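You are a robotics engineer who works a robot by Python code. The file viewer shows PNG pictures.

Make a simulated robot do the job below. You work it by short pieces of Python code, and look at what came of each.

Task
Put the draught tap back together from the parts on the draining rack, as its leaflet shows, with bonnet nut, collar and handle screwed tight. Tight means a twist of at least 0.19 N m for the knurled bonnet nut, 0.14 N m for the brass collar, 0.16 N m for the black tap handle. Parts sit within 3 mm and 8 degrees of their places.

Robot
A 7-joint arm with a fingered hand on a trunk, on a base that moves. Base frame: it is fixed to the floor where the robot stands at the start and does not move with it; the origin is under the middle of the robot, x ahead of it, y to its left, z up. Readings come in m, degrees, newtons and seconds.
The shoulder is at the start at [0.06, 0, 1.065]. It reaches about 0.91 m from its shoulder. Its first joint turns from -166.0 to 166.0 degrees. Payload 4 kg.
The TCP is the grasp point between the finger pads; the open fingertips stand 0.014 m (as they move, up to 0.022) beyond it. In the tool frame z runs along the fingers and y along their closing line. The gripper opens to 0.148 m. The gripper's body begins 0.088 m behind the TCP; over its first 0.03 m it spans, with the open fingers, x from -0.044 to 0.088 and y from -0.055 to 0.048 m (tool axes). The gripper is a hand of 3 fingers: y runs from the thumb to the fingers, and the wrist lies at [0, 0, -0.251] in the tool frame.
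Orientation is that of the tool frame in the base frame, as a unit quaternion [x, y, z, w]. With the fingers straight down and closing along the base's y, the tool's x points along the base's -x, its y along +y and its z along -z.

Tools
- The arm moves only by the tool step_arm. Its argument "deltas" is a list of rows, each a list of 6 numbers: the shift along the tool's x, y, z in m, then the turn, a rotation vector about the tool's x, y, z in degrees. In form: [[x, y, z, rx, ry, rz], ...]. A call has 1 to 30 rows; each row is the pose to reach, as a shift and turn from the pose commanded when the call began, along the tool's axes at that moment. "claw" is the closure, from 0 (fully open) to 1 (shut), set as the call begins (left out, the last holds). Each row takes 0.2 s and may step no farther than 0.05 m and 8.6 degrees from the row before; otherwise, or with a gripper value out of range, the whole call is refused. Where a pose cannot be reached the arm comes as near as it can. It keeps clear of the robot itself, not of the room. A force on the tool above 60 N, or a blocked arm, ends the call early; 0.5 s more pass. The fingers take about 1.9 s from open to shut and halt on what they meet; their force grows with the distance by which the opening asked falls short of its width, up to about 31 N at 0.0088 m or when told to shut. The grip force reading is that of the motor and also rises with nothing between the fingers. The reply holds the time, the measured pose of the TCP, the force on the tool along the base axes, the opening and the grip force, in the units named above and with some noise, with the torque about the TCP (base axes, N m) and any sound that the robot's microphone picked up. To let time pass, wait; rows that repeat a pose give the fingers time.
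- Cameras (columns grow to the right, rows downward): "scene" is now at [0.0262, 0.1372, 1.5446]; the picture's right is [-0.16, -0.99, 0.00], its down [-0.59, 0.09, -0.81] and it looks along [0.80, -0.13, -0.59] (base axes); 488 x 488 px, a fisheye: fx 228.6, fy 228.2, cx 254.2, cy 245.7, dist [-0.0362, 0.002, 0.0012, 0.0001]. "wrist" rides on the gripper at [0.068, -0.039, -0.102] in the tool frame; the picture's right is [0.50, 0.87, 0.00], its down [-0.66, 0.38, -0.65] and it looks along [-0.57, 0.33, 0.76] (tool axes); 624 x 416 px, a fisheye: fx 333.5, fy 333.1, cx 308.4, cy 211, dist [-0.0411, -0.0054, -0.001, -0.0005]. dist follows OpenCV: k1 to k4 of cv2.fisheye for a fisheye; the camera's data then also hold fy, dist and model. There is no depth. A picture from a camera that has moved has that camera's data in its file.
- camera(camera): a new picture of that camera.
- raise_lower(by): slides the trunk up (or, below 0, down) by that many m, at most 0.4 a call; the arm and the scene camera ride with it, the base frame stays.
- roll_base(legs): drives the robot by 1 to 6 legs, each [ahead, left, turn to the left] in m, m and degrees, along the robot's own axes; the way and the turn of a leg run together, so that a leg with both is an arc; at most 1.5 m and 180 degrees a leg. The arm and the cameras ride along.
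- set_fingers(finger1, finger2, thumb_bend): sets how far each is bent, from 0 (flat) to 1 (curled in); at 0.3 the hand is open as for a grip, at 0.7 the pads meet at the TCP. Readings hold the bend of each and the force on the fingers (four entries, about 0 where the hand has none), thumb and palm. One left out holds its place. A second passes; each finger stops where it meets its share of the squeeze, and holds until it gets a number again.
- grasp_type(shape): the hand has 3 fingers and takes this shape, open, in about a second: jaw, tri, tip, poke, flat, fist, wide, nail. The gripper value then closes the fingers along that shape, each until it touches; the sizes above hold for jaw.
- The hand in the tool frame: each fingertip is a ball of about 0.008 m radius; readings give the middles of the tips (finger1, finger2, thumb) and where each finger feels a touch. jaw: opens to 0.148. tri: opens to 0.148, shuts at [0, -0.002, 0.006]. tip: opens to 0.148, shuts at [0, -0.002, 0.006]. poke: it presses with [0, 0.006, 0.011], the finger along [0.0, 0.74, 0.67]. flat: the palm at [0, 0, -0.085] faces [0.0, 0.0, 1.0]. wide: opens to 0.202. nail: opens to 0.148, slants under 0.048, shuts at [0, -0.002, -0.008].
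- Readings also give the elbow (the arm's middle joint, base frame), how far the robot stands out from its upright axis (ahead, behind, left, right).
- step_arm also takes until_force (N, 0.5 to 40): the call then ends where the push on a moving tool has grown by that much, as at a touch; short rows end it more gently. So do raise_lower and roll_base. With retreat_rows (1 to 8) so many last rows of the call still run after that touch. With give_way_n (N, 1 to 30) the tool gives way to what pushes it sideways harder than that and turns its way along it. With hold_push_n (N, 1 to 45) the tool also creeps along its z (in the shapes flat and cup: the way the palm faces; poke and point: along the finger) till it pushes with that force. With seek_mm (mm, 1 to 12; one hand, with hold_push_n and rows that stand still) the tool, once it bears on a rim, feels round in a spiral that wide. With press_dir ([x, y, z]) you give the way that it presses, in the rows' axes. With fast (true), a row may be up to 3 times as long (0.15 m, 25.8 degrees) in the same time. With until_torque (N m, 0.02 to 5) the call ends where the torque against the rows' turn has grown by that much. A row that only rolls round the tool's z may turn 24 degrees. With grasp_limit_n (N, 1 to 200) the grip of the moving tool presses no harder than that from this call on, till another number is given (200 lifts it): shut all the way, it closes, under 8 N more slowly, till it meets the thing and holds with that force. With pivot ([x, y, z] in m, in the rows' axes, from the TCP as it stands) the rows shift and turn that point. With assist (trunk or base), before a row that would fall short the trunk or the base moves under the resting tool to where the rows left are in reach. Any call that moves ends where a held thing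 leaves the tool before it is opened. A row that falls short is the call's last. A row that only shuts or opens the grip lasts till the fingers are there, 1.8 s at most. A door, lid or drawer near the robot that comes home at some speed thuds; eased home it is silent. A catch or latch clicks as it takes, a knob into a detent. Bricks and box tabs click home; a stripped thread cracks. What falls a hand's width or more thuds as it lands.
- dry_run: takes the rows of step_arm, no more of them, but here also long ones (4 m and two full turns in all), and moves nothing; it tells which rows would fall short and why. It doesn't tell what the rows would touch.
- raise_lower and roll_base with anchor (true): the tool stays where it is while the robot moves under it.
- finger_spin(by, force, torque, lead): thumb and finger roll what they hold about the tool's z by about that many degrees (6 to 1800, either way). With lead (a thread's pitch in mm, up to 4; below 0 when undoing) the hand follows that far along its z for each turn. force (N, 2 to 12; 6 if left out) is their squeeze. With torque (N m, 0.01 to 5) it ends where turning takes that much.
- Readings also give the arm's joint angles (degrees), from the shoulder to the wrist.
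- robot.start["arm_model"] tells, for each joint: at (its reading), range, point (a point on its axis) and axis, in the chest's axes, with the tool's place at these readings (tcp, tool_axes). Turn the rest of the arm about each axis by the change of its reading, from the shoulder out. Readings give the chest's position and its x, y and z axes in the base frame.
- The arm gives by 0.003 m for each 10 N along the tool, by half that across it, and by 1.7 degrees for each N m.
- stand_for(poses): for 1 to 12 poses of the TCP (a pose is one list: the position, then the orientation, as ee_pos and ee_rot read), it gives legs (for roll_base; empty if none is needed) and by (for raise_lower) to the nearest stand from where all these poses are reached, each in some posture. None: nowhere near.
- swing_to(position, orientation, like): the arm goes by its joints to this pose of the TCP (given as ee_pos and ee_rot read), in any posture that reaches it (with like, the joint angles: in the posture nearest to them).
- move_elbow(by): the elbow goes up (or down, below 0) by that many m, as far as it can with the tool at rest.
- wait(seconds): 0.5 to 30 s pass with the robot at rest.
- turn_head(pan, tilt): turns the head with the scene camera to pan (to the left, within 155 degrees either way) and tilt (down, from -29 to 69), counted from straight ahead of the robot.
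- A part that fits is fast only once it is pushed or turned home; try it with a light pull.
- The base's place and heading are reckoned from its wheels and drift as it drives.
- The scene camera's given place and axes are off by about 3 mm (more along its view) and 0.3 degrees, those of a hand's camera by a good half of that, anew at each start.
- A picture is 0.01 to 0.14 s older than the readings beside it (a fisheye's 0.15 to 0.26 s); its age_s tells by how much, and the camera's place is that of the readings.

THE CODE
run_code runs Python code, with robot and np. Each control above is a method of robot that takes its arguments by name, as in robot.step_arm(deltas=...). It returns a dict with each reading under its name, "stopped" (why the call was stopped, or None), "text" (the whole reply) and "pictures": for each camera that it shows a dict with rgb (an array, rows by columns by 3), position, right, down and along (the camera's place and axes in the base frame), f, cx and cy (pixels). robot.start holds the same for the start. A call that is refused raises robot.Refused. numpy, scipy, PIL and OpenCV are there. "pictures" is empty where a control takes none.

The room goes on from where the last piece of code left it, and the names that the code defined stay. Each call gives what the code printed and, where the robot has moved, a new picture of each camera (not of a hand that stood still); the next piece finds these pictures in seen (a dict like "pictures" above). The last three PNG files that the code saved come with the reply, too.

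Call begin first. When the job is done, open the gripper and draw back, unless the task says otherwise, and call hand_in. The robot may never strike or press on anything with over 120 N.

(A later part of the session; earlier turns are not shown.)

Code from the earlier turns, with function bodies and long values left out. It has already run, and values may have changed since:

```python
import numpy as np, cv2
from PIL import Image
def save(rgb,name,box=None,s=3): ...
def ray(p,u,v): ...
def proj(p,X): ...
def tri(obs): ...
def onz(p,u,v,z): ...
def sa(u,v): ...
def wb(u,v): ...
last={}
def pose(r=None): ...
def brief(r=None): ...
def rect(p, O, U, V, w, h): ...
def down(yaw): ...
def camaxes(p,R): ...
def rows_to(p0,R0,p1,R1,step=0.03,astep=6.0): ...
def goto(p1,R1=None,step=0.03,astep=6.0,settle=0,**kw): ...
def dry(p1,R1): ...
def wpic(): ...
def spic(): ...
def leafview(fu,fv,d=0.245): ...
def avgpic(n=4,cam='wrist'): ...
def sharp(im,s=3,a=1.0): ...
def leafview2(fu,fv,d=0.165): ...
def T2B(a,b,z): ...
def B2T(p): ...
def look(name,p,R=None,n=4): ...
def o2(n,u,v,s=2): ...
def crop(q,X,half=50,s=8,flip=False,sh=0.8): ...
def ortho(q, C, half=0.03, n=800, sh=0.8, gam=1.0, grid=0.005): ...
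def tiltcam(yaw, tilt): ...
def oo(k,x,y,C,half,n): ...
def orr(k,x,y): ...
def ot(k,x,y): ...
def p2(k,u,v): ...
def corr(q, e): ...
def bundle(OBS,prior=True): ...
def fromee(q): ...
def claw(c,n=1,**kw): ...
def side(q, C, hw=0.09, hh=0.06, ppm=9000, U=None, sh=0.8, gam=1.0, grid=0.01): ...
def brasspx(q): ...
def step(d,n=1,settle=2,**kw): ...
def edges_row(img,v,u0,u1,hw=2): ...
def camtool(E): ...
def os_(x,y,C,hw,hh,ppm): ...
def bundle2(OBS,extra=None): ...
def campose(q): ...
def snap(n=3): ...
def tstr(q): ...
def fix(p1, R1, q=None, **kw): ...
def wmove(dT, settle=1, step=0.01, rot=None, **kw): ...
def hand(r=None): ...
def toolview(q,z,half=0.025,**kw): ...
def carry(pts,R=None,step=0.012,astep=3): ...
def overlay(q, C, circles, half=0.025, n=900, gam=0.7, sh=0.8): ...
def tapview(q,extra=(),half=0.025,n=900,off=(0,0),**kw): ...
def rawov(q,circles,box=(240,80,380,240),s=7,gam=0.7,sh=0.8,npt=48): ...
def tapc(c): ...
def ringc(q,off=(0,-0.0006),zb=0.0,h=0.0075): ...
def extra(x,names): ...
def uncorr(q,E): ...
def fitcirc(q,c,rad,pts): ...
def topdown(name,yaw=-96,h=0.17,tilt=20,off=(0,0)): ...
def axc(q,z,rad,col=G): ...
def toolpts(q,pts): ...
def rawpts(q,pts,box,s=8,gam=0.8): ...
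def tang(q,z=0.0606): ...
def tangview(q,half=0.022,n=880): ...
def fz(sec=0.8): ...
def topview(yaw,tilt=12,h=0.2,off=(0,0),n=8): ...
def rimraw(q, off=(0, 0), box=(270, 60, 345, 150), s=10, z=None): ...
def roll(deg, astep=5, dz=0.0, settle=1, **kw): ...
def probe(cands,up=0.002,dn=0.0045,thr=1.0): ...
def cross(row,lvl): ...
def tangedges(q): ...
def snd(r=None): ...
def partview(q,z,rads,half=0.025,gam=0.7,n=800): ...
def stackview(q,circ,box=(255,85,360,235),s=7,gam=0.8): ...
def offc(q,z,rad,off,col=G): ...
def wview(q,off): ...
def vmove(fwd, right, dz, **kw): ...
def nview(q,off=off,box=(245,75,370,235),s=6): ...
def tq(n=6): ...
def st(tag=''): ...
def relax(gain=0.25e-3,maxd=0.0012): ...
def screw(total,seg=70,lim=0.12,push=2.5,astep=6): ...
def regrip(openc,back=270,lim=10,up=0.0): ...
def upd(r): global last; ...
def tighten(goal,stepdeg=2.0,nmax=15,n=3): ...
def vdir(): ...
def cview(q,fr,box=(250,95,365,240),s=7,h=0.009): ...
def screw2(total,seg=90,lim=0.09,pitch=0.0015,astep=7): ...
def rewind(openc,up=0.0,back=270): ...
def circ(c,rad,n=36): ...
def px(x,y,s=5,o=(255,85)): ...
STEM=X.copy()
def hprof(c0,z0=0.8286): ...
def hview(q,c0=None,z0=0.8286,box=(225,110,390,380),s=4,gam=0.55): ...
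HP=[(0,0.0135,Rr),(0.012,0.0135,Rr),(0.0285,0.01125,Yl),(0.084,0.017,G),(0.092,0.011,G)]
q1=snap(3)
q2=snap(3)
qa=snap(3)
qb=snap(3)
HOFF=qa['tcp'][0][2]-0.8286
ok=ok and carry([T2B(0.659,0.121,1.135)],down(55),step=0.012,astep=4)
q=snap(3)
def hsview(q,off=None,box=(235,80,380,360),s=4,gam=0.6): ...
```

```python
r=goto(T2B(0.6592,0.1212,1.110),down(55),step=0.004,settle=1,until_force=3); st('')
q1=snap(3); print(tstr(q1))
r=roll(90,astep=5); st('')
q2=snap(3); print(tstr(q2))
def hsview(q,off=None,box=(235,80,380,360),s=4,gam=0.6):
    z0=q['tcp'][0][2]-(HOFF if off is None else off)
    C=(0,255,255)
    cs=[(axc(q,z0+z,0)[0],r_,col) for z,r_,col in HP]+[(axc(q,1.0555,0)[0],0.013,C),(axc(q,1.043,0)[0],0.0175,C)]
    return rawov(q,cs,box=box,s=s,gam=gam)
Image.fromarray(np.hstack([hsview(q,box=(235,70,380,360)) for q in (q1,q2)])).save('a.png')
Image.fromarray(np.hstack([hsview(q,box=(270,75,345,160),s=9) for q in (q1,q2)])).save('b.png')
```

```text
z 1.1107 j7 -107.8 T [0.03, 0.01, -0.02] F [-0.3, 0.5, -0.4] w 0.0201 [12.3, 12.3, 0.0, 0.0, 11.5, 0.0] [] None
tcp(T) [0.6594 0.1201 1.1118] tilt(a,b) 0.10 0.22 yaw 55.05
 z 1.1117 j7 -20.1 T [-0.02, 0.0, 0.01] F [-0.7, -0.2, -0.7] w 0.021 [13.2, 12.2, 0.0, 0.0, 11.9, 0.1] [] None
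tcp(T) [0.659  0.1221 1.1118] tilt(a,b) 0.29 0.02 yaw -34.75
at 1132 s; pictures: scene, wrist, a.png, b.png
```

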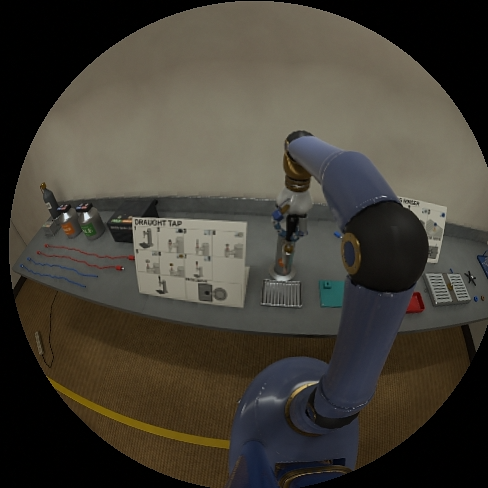

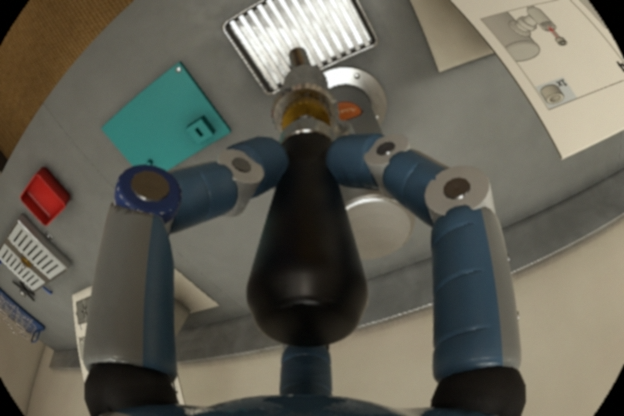

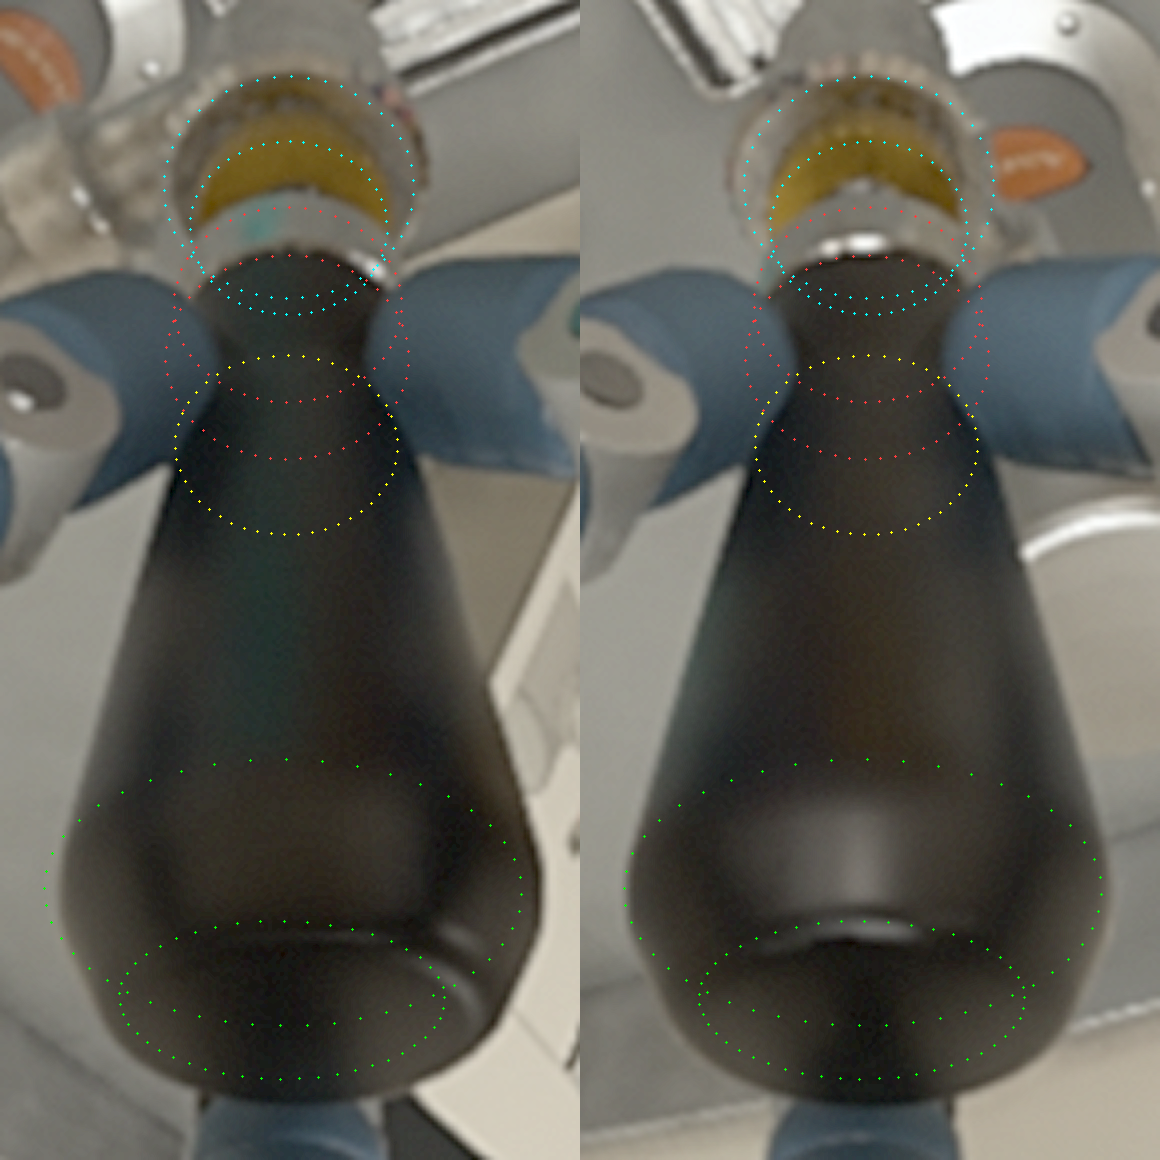

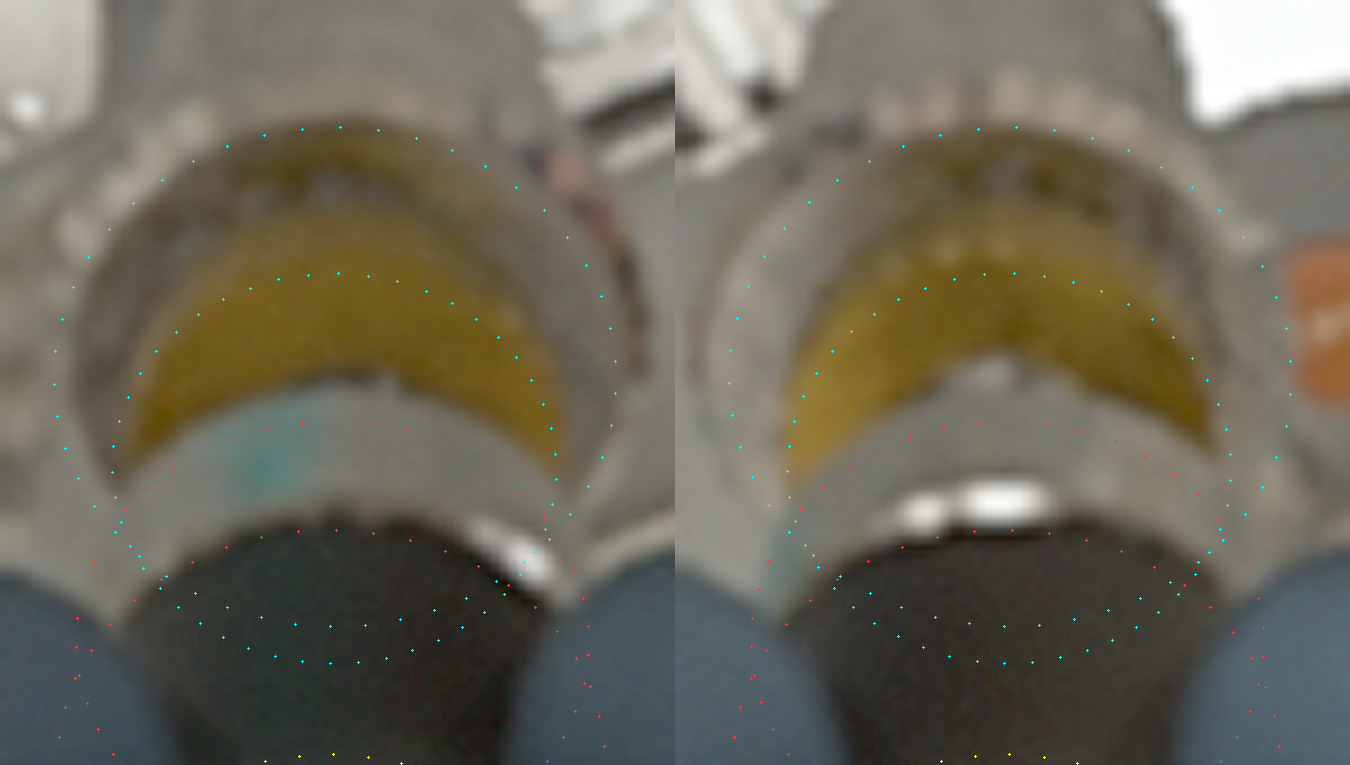

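```python
r=roll(-95,astep=5); st('')
r=wmove([0,0,-0.008],step=0.002,until_force=2.5); st('')
q1=snap(3); print(tstr(q1))
Image.fromarray(hsview(q1,box=(235,70,380,360))).save('a.png')
Image.fromarray(hsview(q1,box=(270,75,345,160),s=9)).save('b.png')
```

```text
z 1.1114 j7 -112.3 T [-0.01, 0.0, -0.01] F [0.7, 0.1, 0.2] w 0.02 [12.8, 11.9, 0.0, 0.1, 11.2, 0.0] [] None
 z 1.1029 j7 -112.2 T [0.02, 0.0, 0.01] F [-0.5, 0.0, -1.3] w 0.0212 [13.3, 11.9, 0.0, 0.1, 11.8, 0.0] [] None
tcp(T) [0.6599 0.1231 1.1018] tilt(a,b) 0.03 0.23 yaw 59.96
at 1139 s; pictures: scene, wrist, a.png, b.png
```

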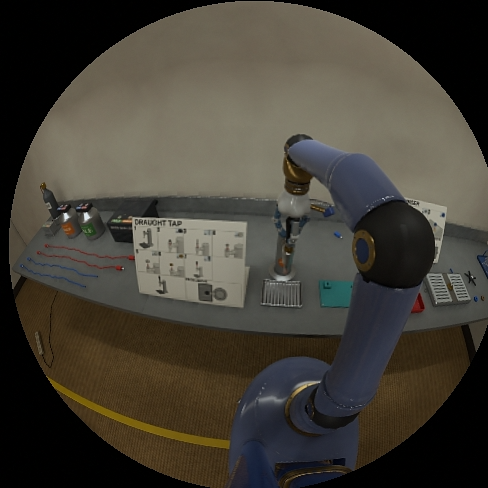

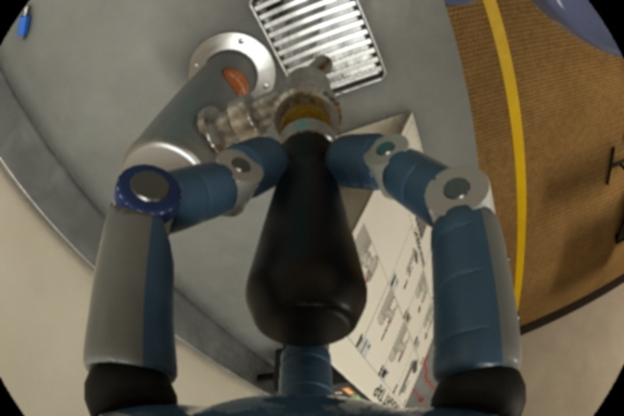

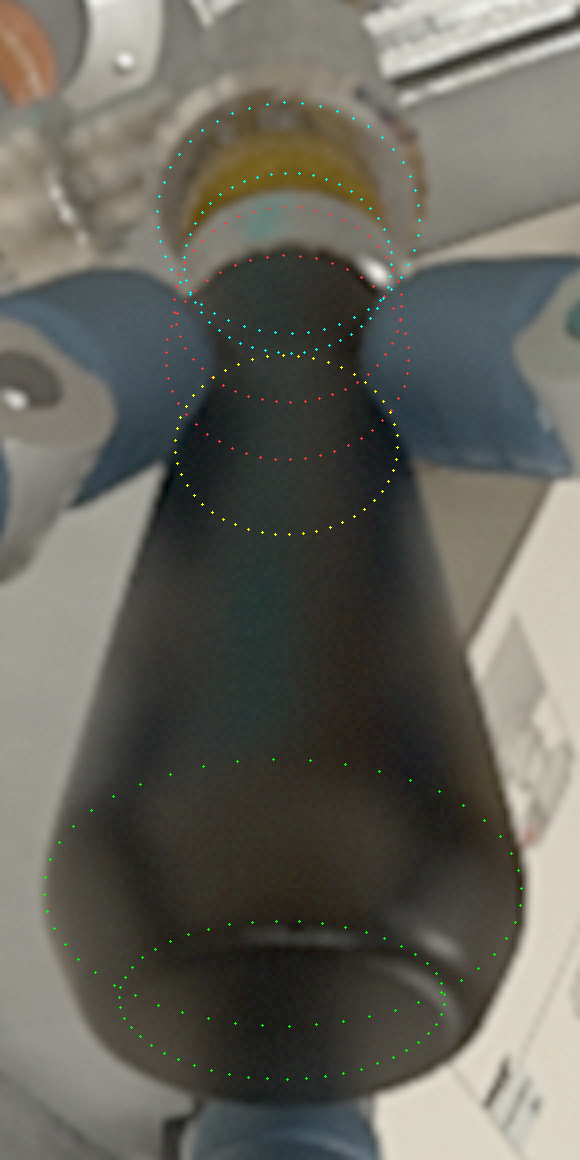

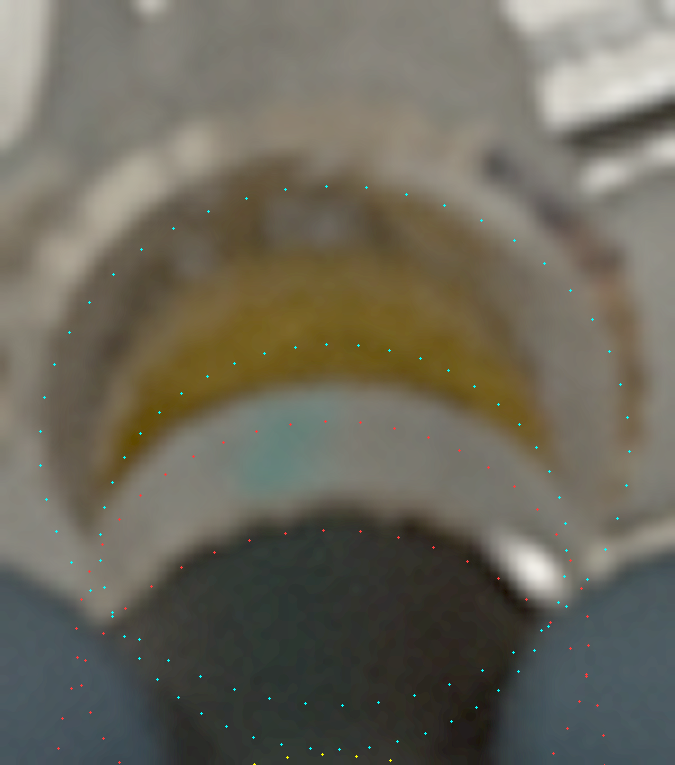

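```python
vmove(-1.5,0,0,step=0.002)
q1=snap(3); print(tstr(q1))
Image.fromarray(hsview(q1,box=(270,75,345,160),s=9)).save('b.png')
```

```text
tcp(T) [0.659  0.1217 1.103 ] tilt(a,b) -0.05 0.39 yaw 60.01
at 1140 s; pictures: scene, wrist, b.png
```

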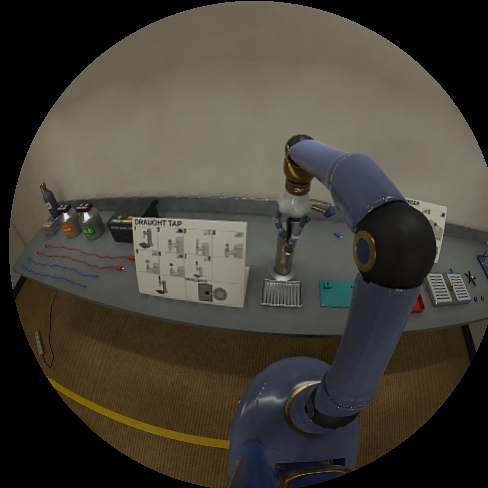

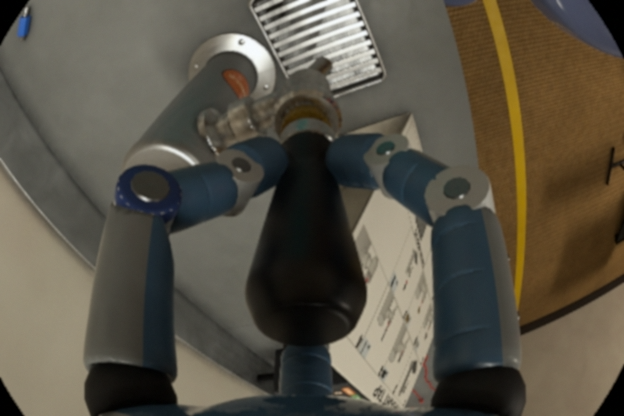

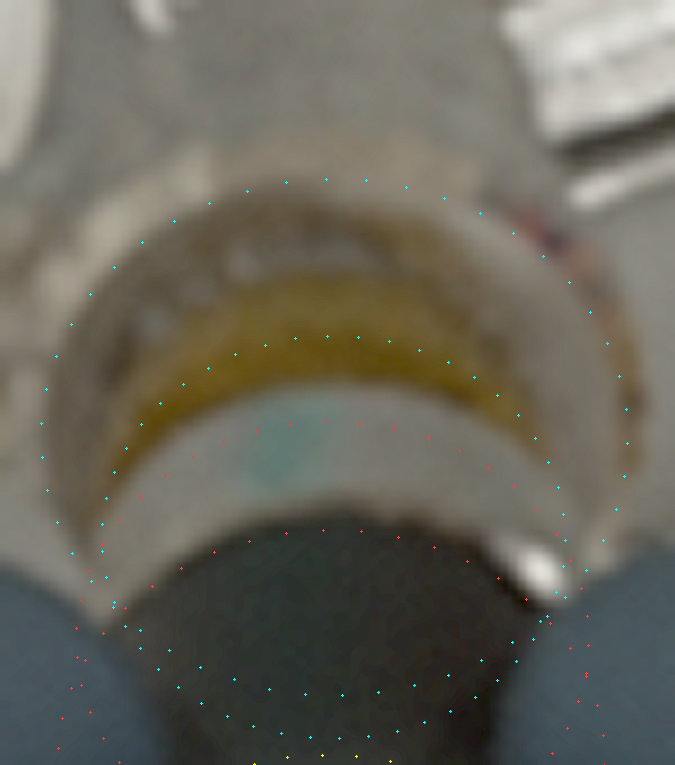

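```python
for k in range(12):
    r=wmove([0,0,-0.001],step=0.001); f=fz(0.6); print(k,last['ee_pos'][2],f,last['ft_torque'],last['finger forces'])
    if f[2]>1.6: break
q1=snap(3); print(tstr(q1))
Image.fromarray(hsview(q1,box=(235,70,380,360))).save('a.png')
Image.fromarray(hsview(q1,box=(270,85,345,170),s=9)).save('b.png')
```

```text
0 1.1022 [-0.12 -0.29 -0.95] [0.0, -0.02, 0.0] [13.0, 11.4, 0.0, 0.0, 11.3, 0.0]
1 1.1017 [ 0.15  0.17 -0.79] [0.03, 0.03, 0.02] [13.2, 11.6, 0.1, 0.0, 11.3, 0.0]
2 1.1012 [-0.46  0.02 -0.96] [-0.01, 0.01, 0.0] [13.0, 11.3, 0.0, 0.1, 11.2, 0.0]
3 1.1003 [ 0.4  -0.18 -0.68] [0.01, 0.01, 0.02] [13.0, 11.2, 0.1, 0.0, 11.2, 0.0]
4 1.0982 [-0.13  0.09 -0.75] [-0.02, 0.04, 0.01] [13.3, 11.6, 0.1, 0.0, 12.0, 0.0]
5 1.0977 [ 0.05 -0.43 -0.87] [-0.02, 0.01, -0.03] [13.1, 11.5, 0.0, 0.0, 11.9, 0.0]
6 1.0974 [ 0.16 -0.4  -1.42] [-0.04, 0.02, 0.01] [13.1, 11.5, 0.0, 0.1, 11.3, 0.0]
7 1.0968 [-0.23  0.13  2.25] [0.04, 0.04, -0.01] [13.9, 12.6, 0.0, 0.0, 12.0, 0.0]
tcp(T) [0.6596 0.1205 1.0974] tilt(a,b) 0.09 0.37 yaw 59.93
at 1154 s; pictures: scene, wrist, a.png, b.png
```

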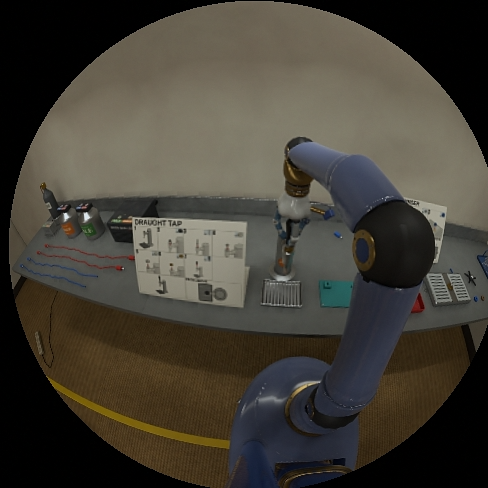

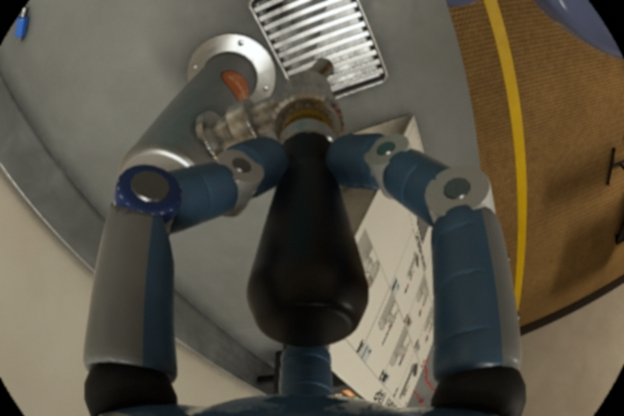

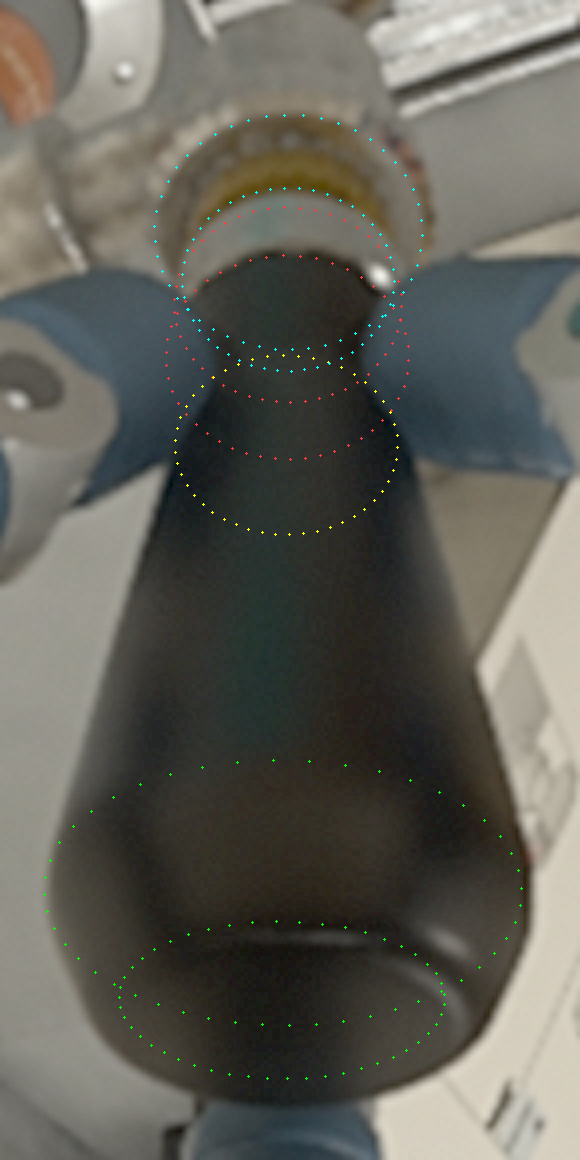

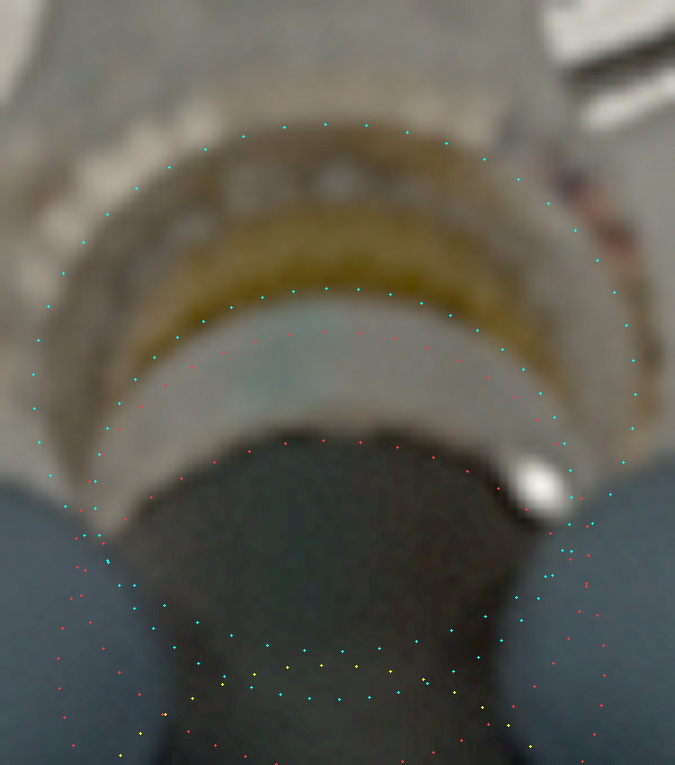

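```python
ok=screw(270,90,0.09,2.5); print(ok)
q1=snap(3); print(tstr(q1)); print(fz())
Image.fromarray(hsview(q1,box=(235,70,380,360))).save('a.png')
Image.fromarray(hsview(q1,box=(270,85,345,170),s=9)).save('b.png')
```

```text
90 z 1.0973 j7 -25.1 T [-0.03, -0.02, 0.02] F [0.0, 0.5, 2.6] w 0.021 [13.4, 12.5, 0.0, 0.0, 12.4, 0.0] [] None
180 z 1.0967 j7 62.6 T [-0.03, 0.02, 0.03] F [0.1, -0.4, 1.1] w 0.0203 [13.6, 12.5, 0.0, 0.1, 12.4, 0.0] [] None
270 z 1.096 j7 149.8 T [0.0, 0.0, 0.01] F [0.4, 0.0, 1.6] w 0.0209 [13.6, 11.9, 0.0, 0.1, 11.5, 0.0] [] None
True
tcp(T) [0.6594 0.12   1.0954] tilt(a,b) -0.01 0.07 yaw 150.51
[-0.54  0.17  0.75]
at 1169 s; pictures: scene, wrist, a.png, b.png
```

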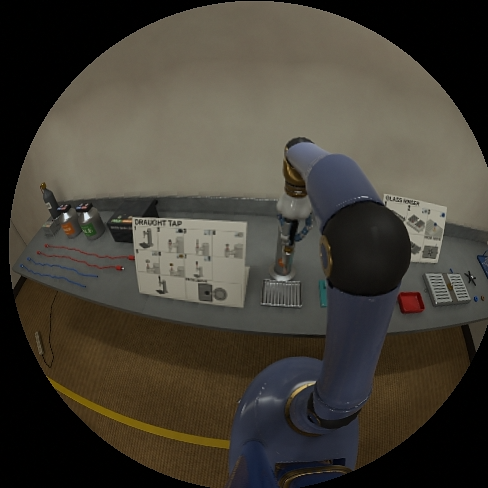

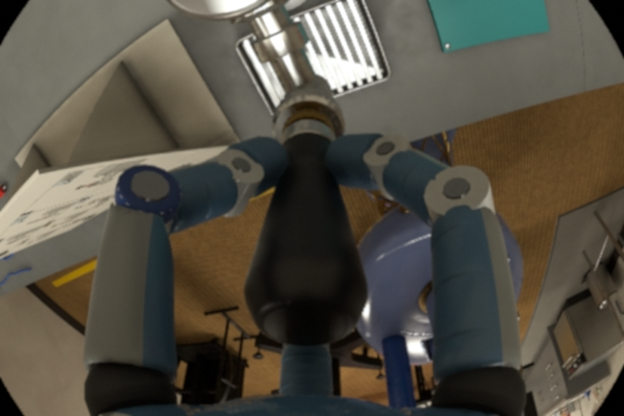

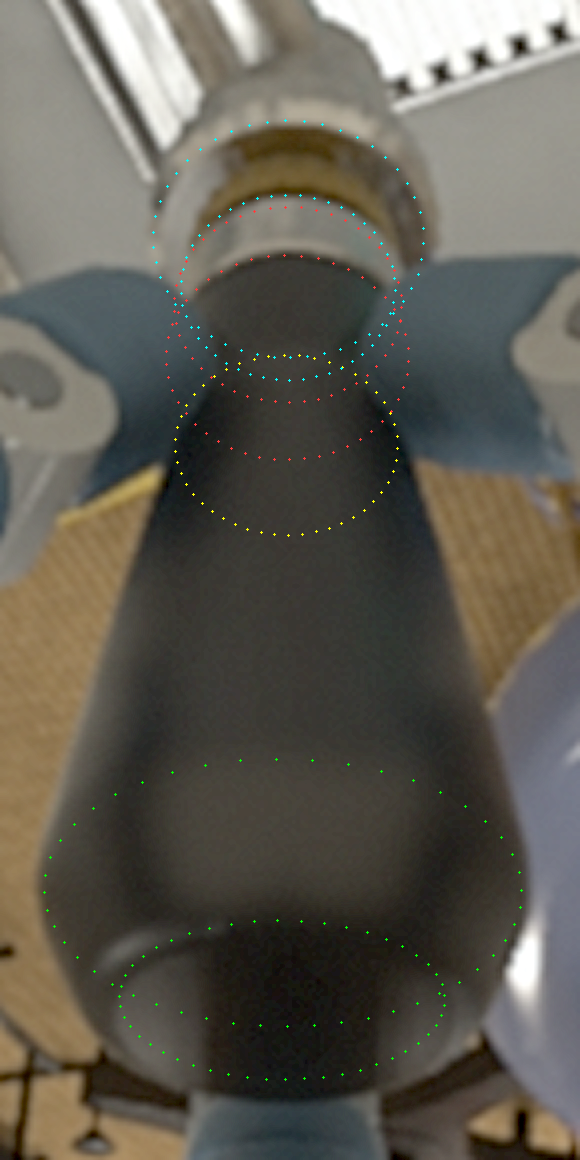

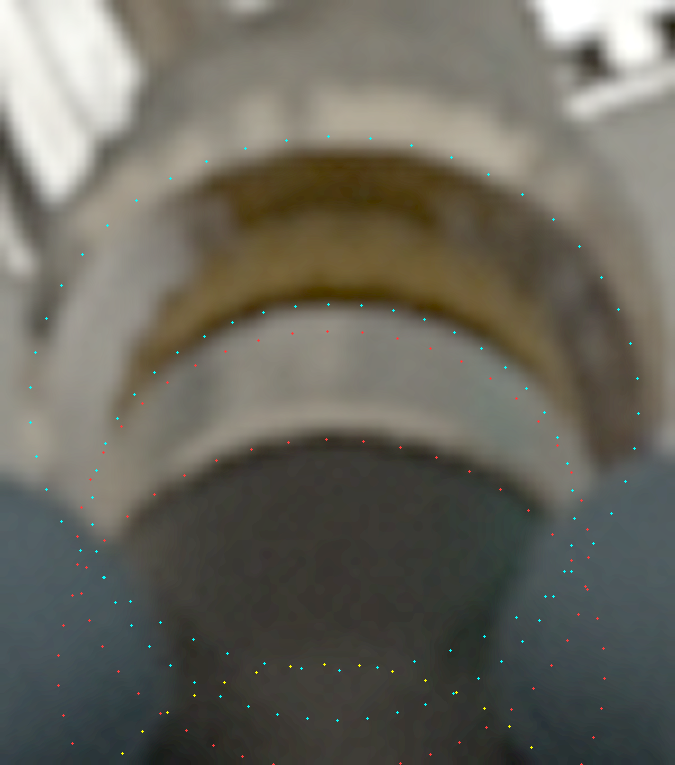

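```python
tot=0
for k in range(5):
    r=wmove([0,0,0.0006],step=0.001); tot+=0.0006; f=fz(0.6); print(k,last['ee_pos'][2],f,last['finger forces'])
    if f[2]<-3.0: break
r=wmove([0,0,-0.0008],step=0.001); print(fz())
```

```text
0 1.096 [-0.31 -0.06  1.01] [13.6, 11.7, 0.0, 0.0, 11.5, 0.1]
1 1.0962 [-0.41 -0.88 -1.75] [13.7, 11.8, 0.0, 0.0, 11.2, 0.0]
2 1.0983 [ 0.27  0.46 -3.35] [13.1, 11.3, 0.0, 0.0, 10.8, 0.1]
[-0.59  0.57 -0.98]
at 1175 s; pictures: scene, wrist
```

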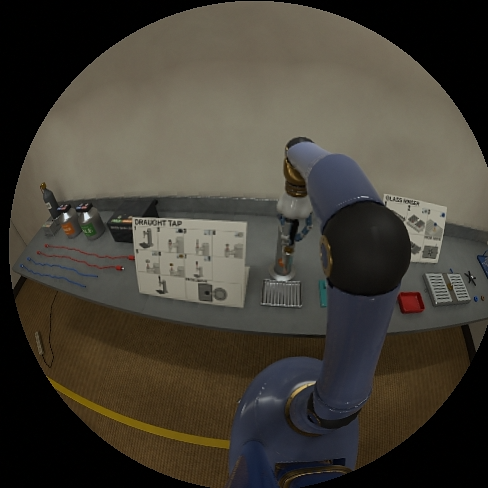

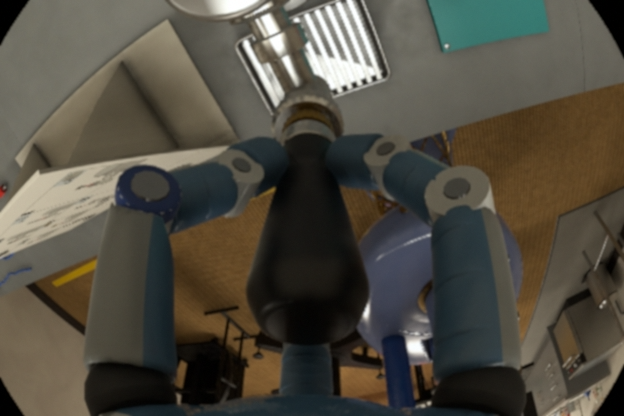

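```python
claw(0.80,n=3); st('open')
q1=snap(2); print(tstr(q1))
ok=rewind(0.76,0.0); st('rew')
q2=snap(3); print(tstr(q2))
Image.fromarray(np.hstack([hsview(q,box=(235,70,380,360)) for q in (q1,q2)])).save('a.png')
```

```text
open z 1.0966 j7 149.6 T [-0.03, 0.0, 0.02] F [-0.3, -1.1, -0.8] w 0.029 [0.0, 0.0, 0.1, 0.0, 0.0, 0.0] [] None
tcp(T) [0.6582 0.1192 1.0965] tilt(a,b) -0.04 0.07 yaw 150.40
rew z 1.0958 j7 -111.7 T [0.03, 0.01, 0.03] F [0.0, 0.5, 0.7] w 0.0349 [0.0, 0.1, 0.0, 0.0, 0.1, 0.0] [] None
tcp(T) [0.6582 0.1208 1.0968] tilt(a,b) -0.03 0.04 yaw 60.42
at 1184 s; pictures: scene, wrist, a.png
```

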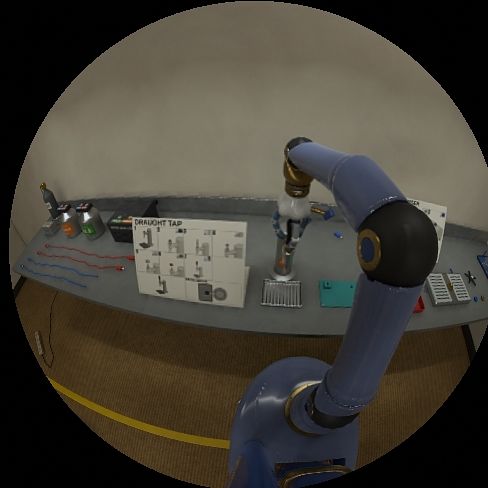

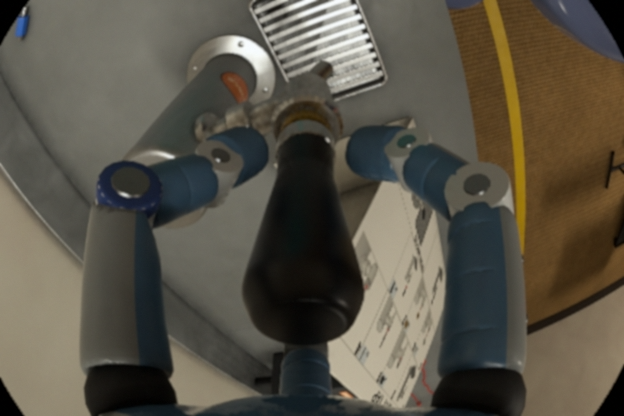

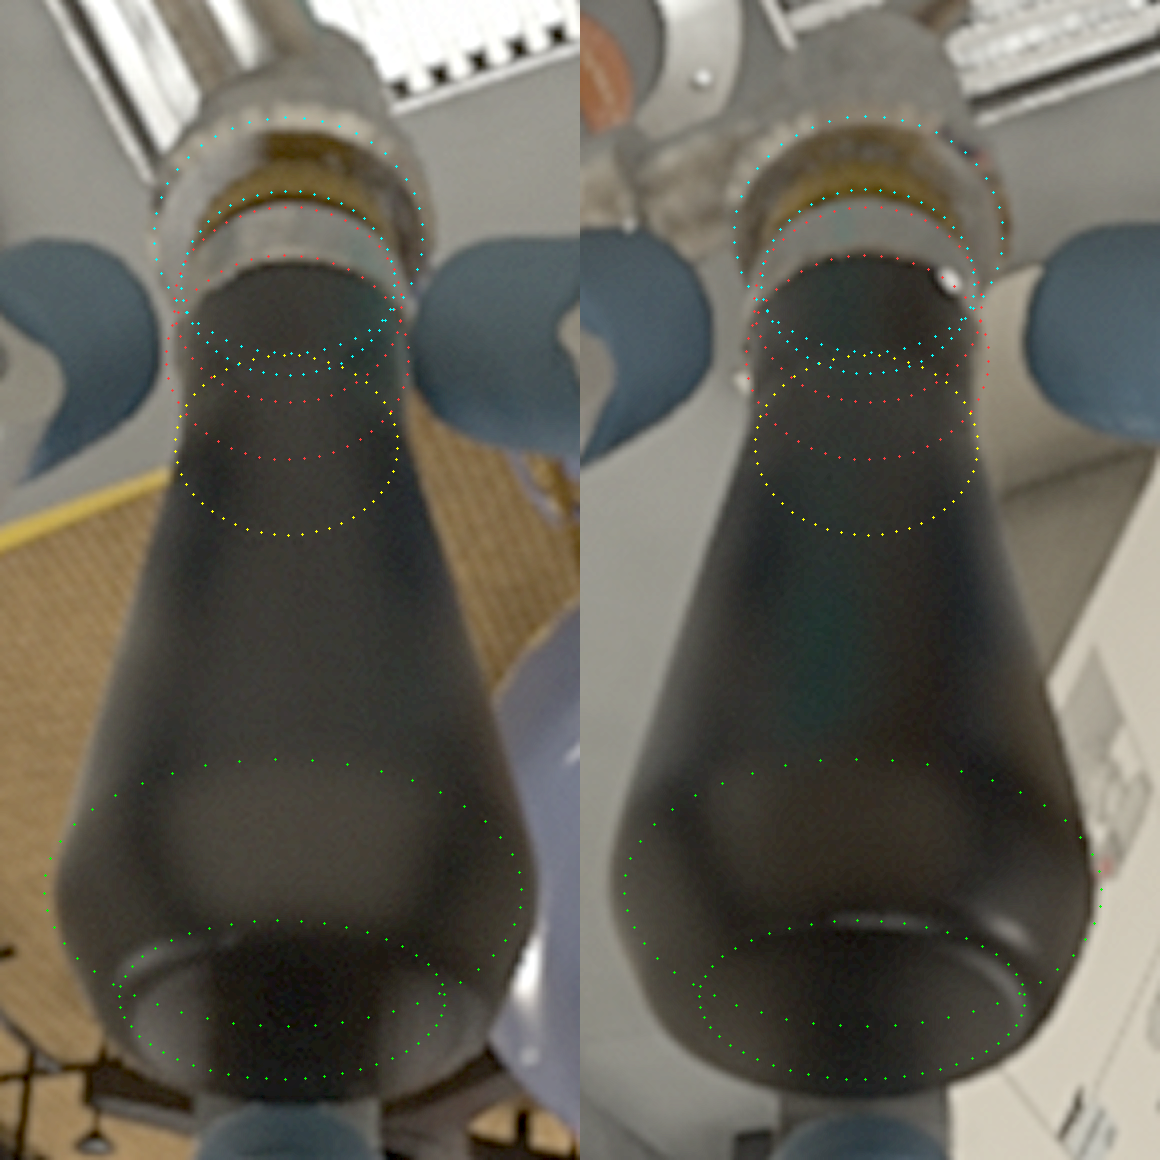

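```python
vmove(0.3,-0.5,-0.5,step=0.002)
claw(1.0,n=4,grasp_limit_n=9); upd(robot.wait(seconds=1.0)); st('gripped')
ok=screw2(270); print(ok)
if ok:
    ok=rewind(0.76,0.0); q1=snap(3); print(tstr(q1))
    claw(1.0,n=4,grasp_limit_n=9); upd(robot.wait(seconds=1.0)); st('gripped')
    ok=screw2(270); print(ok)
q2=snap(3); print(tstr(q2))
Image.fromarray(np.hstack([hsview(q,box=(235,70,380,360)) for q in (q1,q2)])).save('a.png')
```

```text
gripped z 1.0953 j7 -111.5 T [0.0, 0.02, 0.0] F [-0.9, -0.9, -0.2] w 0.0192 [8.2, 7.4, 0.0, 0.1, 7.7, 0.0] [] None
90 z 1.0951 j7 -23.8 T [-0.04, -0.02, 0.03] F [-0.4, -0.2, 0.2] w 0.0198 [8.0, 7.7, 0.1, 0.0, 8.5, 0.0] [] None
180 z 1.095 j7 63.5 T [-0.07, 0.04, 0.04] F [0.8, -1.1, 0.5] w 0.0198 [8.4, 7.9, 0.1, 0.0, 8.1, 0.1] [] None
270 z 1.0948 j7 149.7 T [0.02, 0.05, 0.0] F [0.5, 0.4, 0.6] w 0.0199 [8.6, 7.9, 0.1, 0.0, 7.2, 0.1] [] None
True
tcp(T) [0.6584 0.1194 1.0935] tilt(a,b) -0.03 0.41 yaw 60.18
gripped z 1.093 j7 -111.4 T [-0.02, 0.0, -0.02] F [-0.3, 0.1, 0.4] w 0.021 [5.3, 5.0, 0.0, 0.1, 4.6, 0.1] [] None
90 z 1.0926 j7 -23.8 T [0.0, 0.03, 0.04] F [-0.3, 0.0, 0.1] w 0.0212 [5.3, 5.2, 0.1, 0.1, 5.6, 0.0] [] None
180 z 1.0936 j7 62.8 T [-0.07, 0.02, 0.06] F [-0.1, -0.8, 0.3] w 0.0202 [4.7, 5.1, 0.0, 0.0, 4.7, 0.1] [] None
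270 z 1.093 j7 150.1 T [-0.02, 0.0, 0.02] F [-0.4, -0.5, -0.5] w 0.0216 [6.4, 6.7, 0.0, 0.1, 6.0, 0.1] [] None
True
tcp(T) [0.6602 0.1207 1.0917] tilt(a,b) 0.30 -0.05 yaw 150.31
at 1222 s; pictures: scene, wrist, a.png
```

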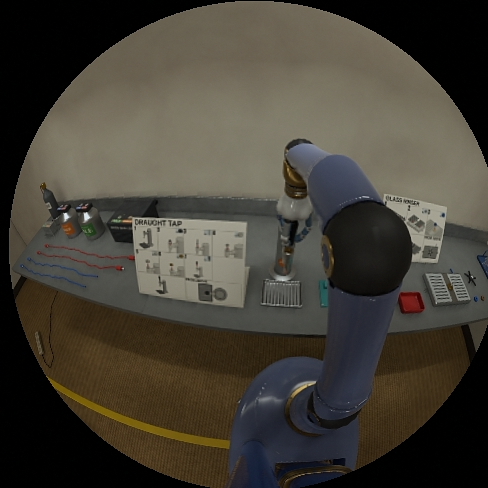

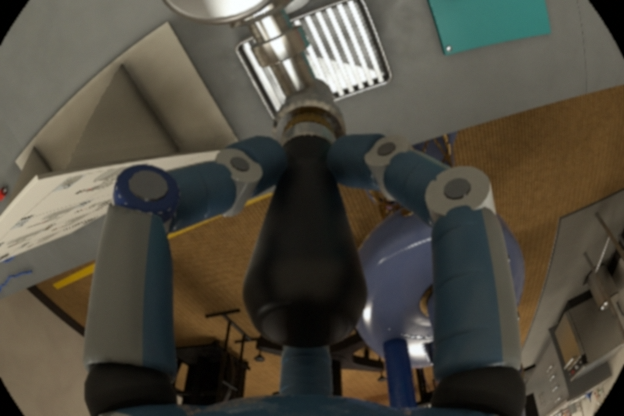

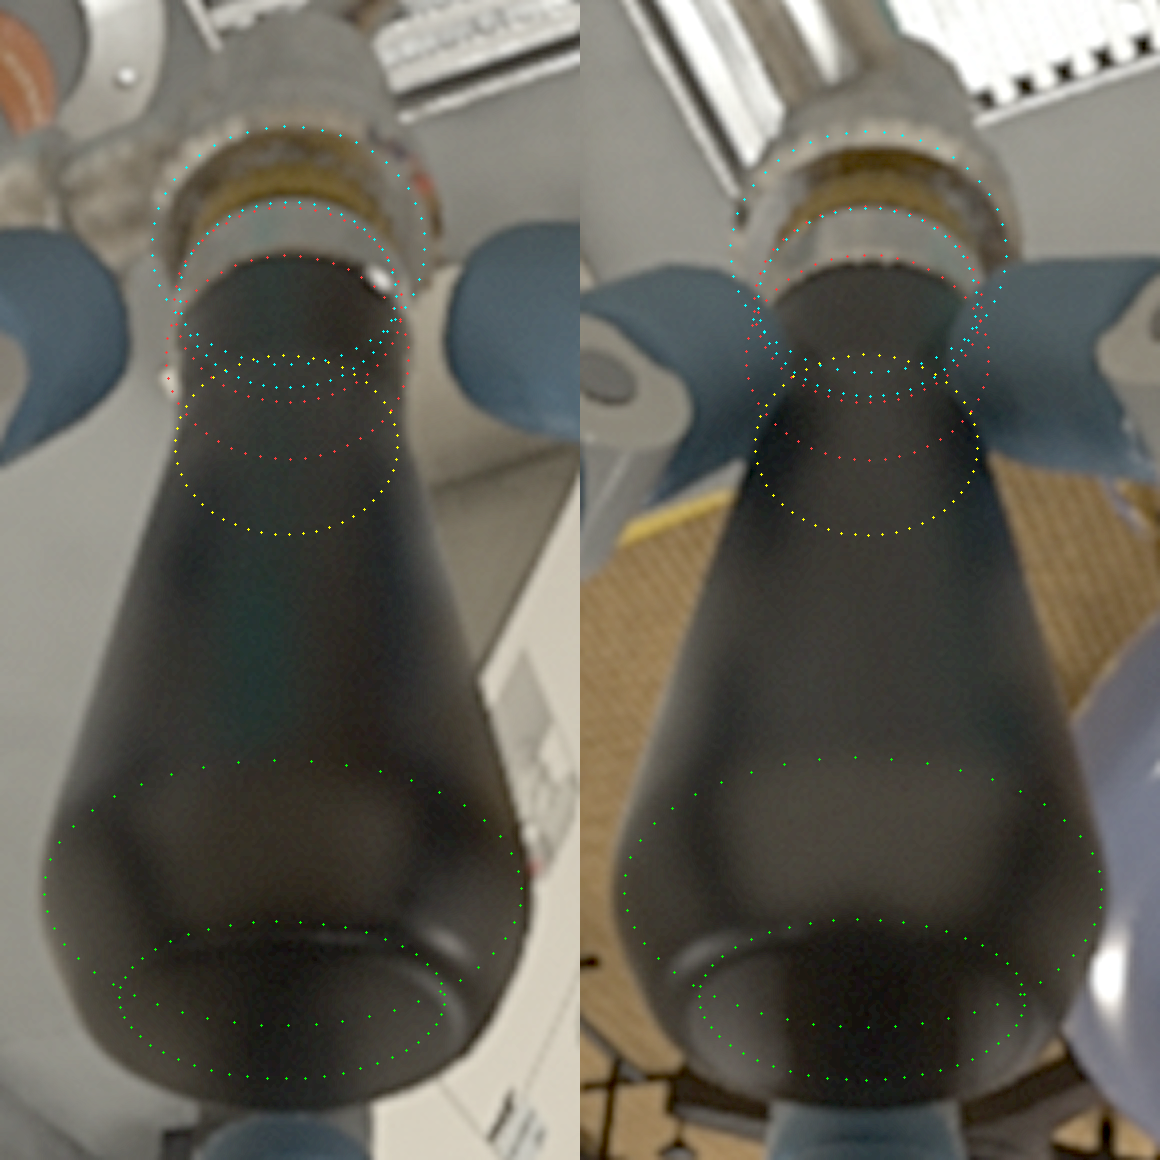

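```python
for k in range(2):
    ok=rewind(0.76,0.0003); q1=snap(3); print(tstr(q1))
    claw(1.0,n=5,grasp_limit_n=11); upd(robot.wait(seconds=1.0)); st('gripped')
    ok=screw2(270); print(ok)
    if not ok: break
print(tq(6))
q2=snap(3); print(tstr(q2))
Image.fromarray(np.hstack([hsview(q,box=(235,70,380,360)) for q in (q1,q2)])).save('a.png')
```

```text
tcp(T) [0.6593 0.1228 1.0934] tilt(a,b) 0.17 0.21 yaw 60.43
gripped z 1.0927 j7 -111.3 T [0.02, 0.0, -0.01] F [-0.5, 0.1, -0.5] w 0.0212 [9.8, 9.6, 0.1, 0.0, 9.1, 0.0] [] None
90 z 1.0928 j7 -24.4 T [0.0, -0.04, 0.04] F [1.5, -0.6, 0.2] w 0.0203 [8.2, 9.5, 0.0, 0.1, 8.9, 0.1] [] None
180 z 1.0937 j7 62.7 T [-0.03, 0.0, 0.03] F [0.4, -1.0, -0.6] w 0.0203 [8.1, 9.9, 0.0, 0.1, 9.1, 0.0] [] None
270 z 1.0919 j7 150.2 T [-0.05, 0.04, 0.02] F [-1.1, -0.5, 0.3] w 0.0201 [8.5, 10.1, 0.1, 0.0, 9.8, 0.0] [] None
True
tcp(T) [0.6611 0.12   1.0922] tilt(a,b) 0.09 -0.11 yaw 60.18
gripped z 1.0916 j7 -110.8 T [-0.02, 0.0, 0.01] F [-0.6, 0.8, -0.2] w 0.0207 [9.5, 9.7, 0.0, 0.0, 8.6, 0.0] [] None
90 z 1.0916 j7 -24.4 T [-0.05, -0.01, 0.02] F [-0.2, -0.2, -0.6] w 0.0207 [8.9, 10.1, 0.0, 0.0, 9.1, 0.0] [] None
180 z 1.0913 j7 63.2 T [-0.03, 0.0, 0.02] F [-0.6, 0.0, 0.4] w 0.0208 [8.9, 10.3, 0.1, 0.0, 9.0, 0.0] [] None
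270 z 1.0908 j7 150.0 T [0.02, 0.0, 0.05] F [-0.3, 0.5, 0.5] w 0.0198 [8.9, 9.9, 0.0, 0.1, 9.5, 0.0] [] None
True
(array([0.023, 0.005, 0.027]), array([0.1, 0.7, 0.4]))
tcp(T) [0.6586 0.1205 1.0908] tilt(a,b) 0.15 0.27 yaw 150.34
at 1269 s; pictures: scene, wrist, a.png
```

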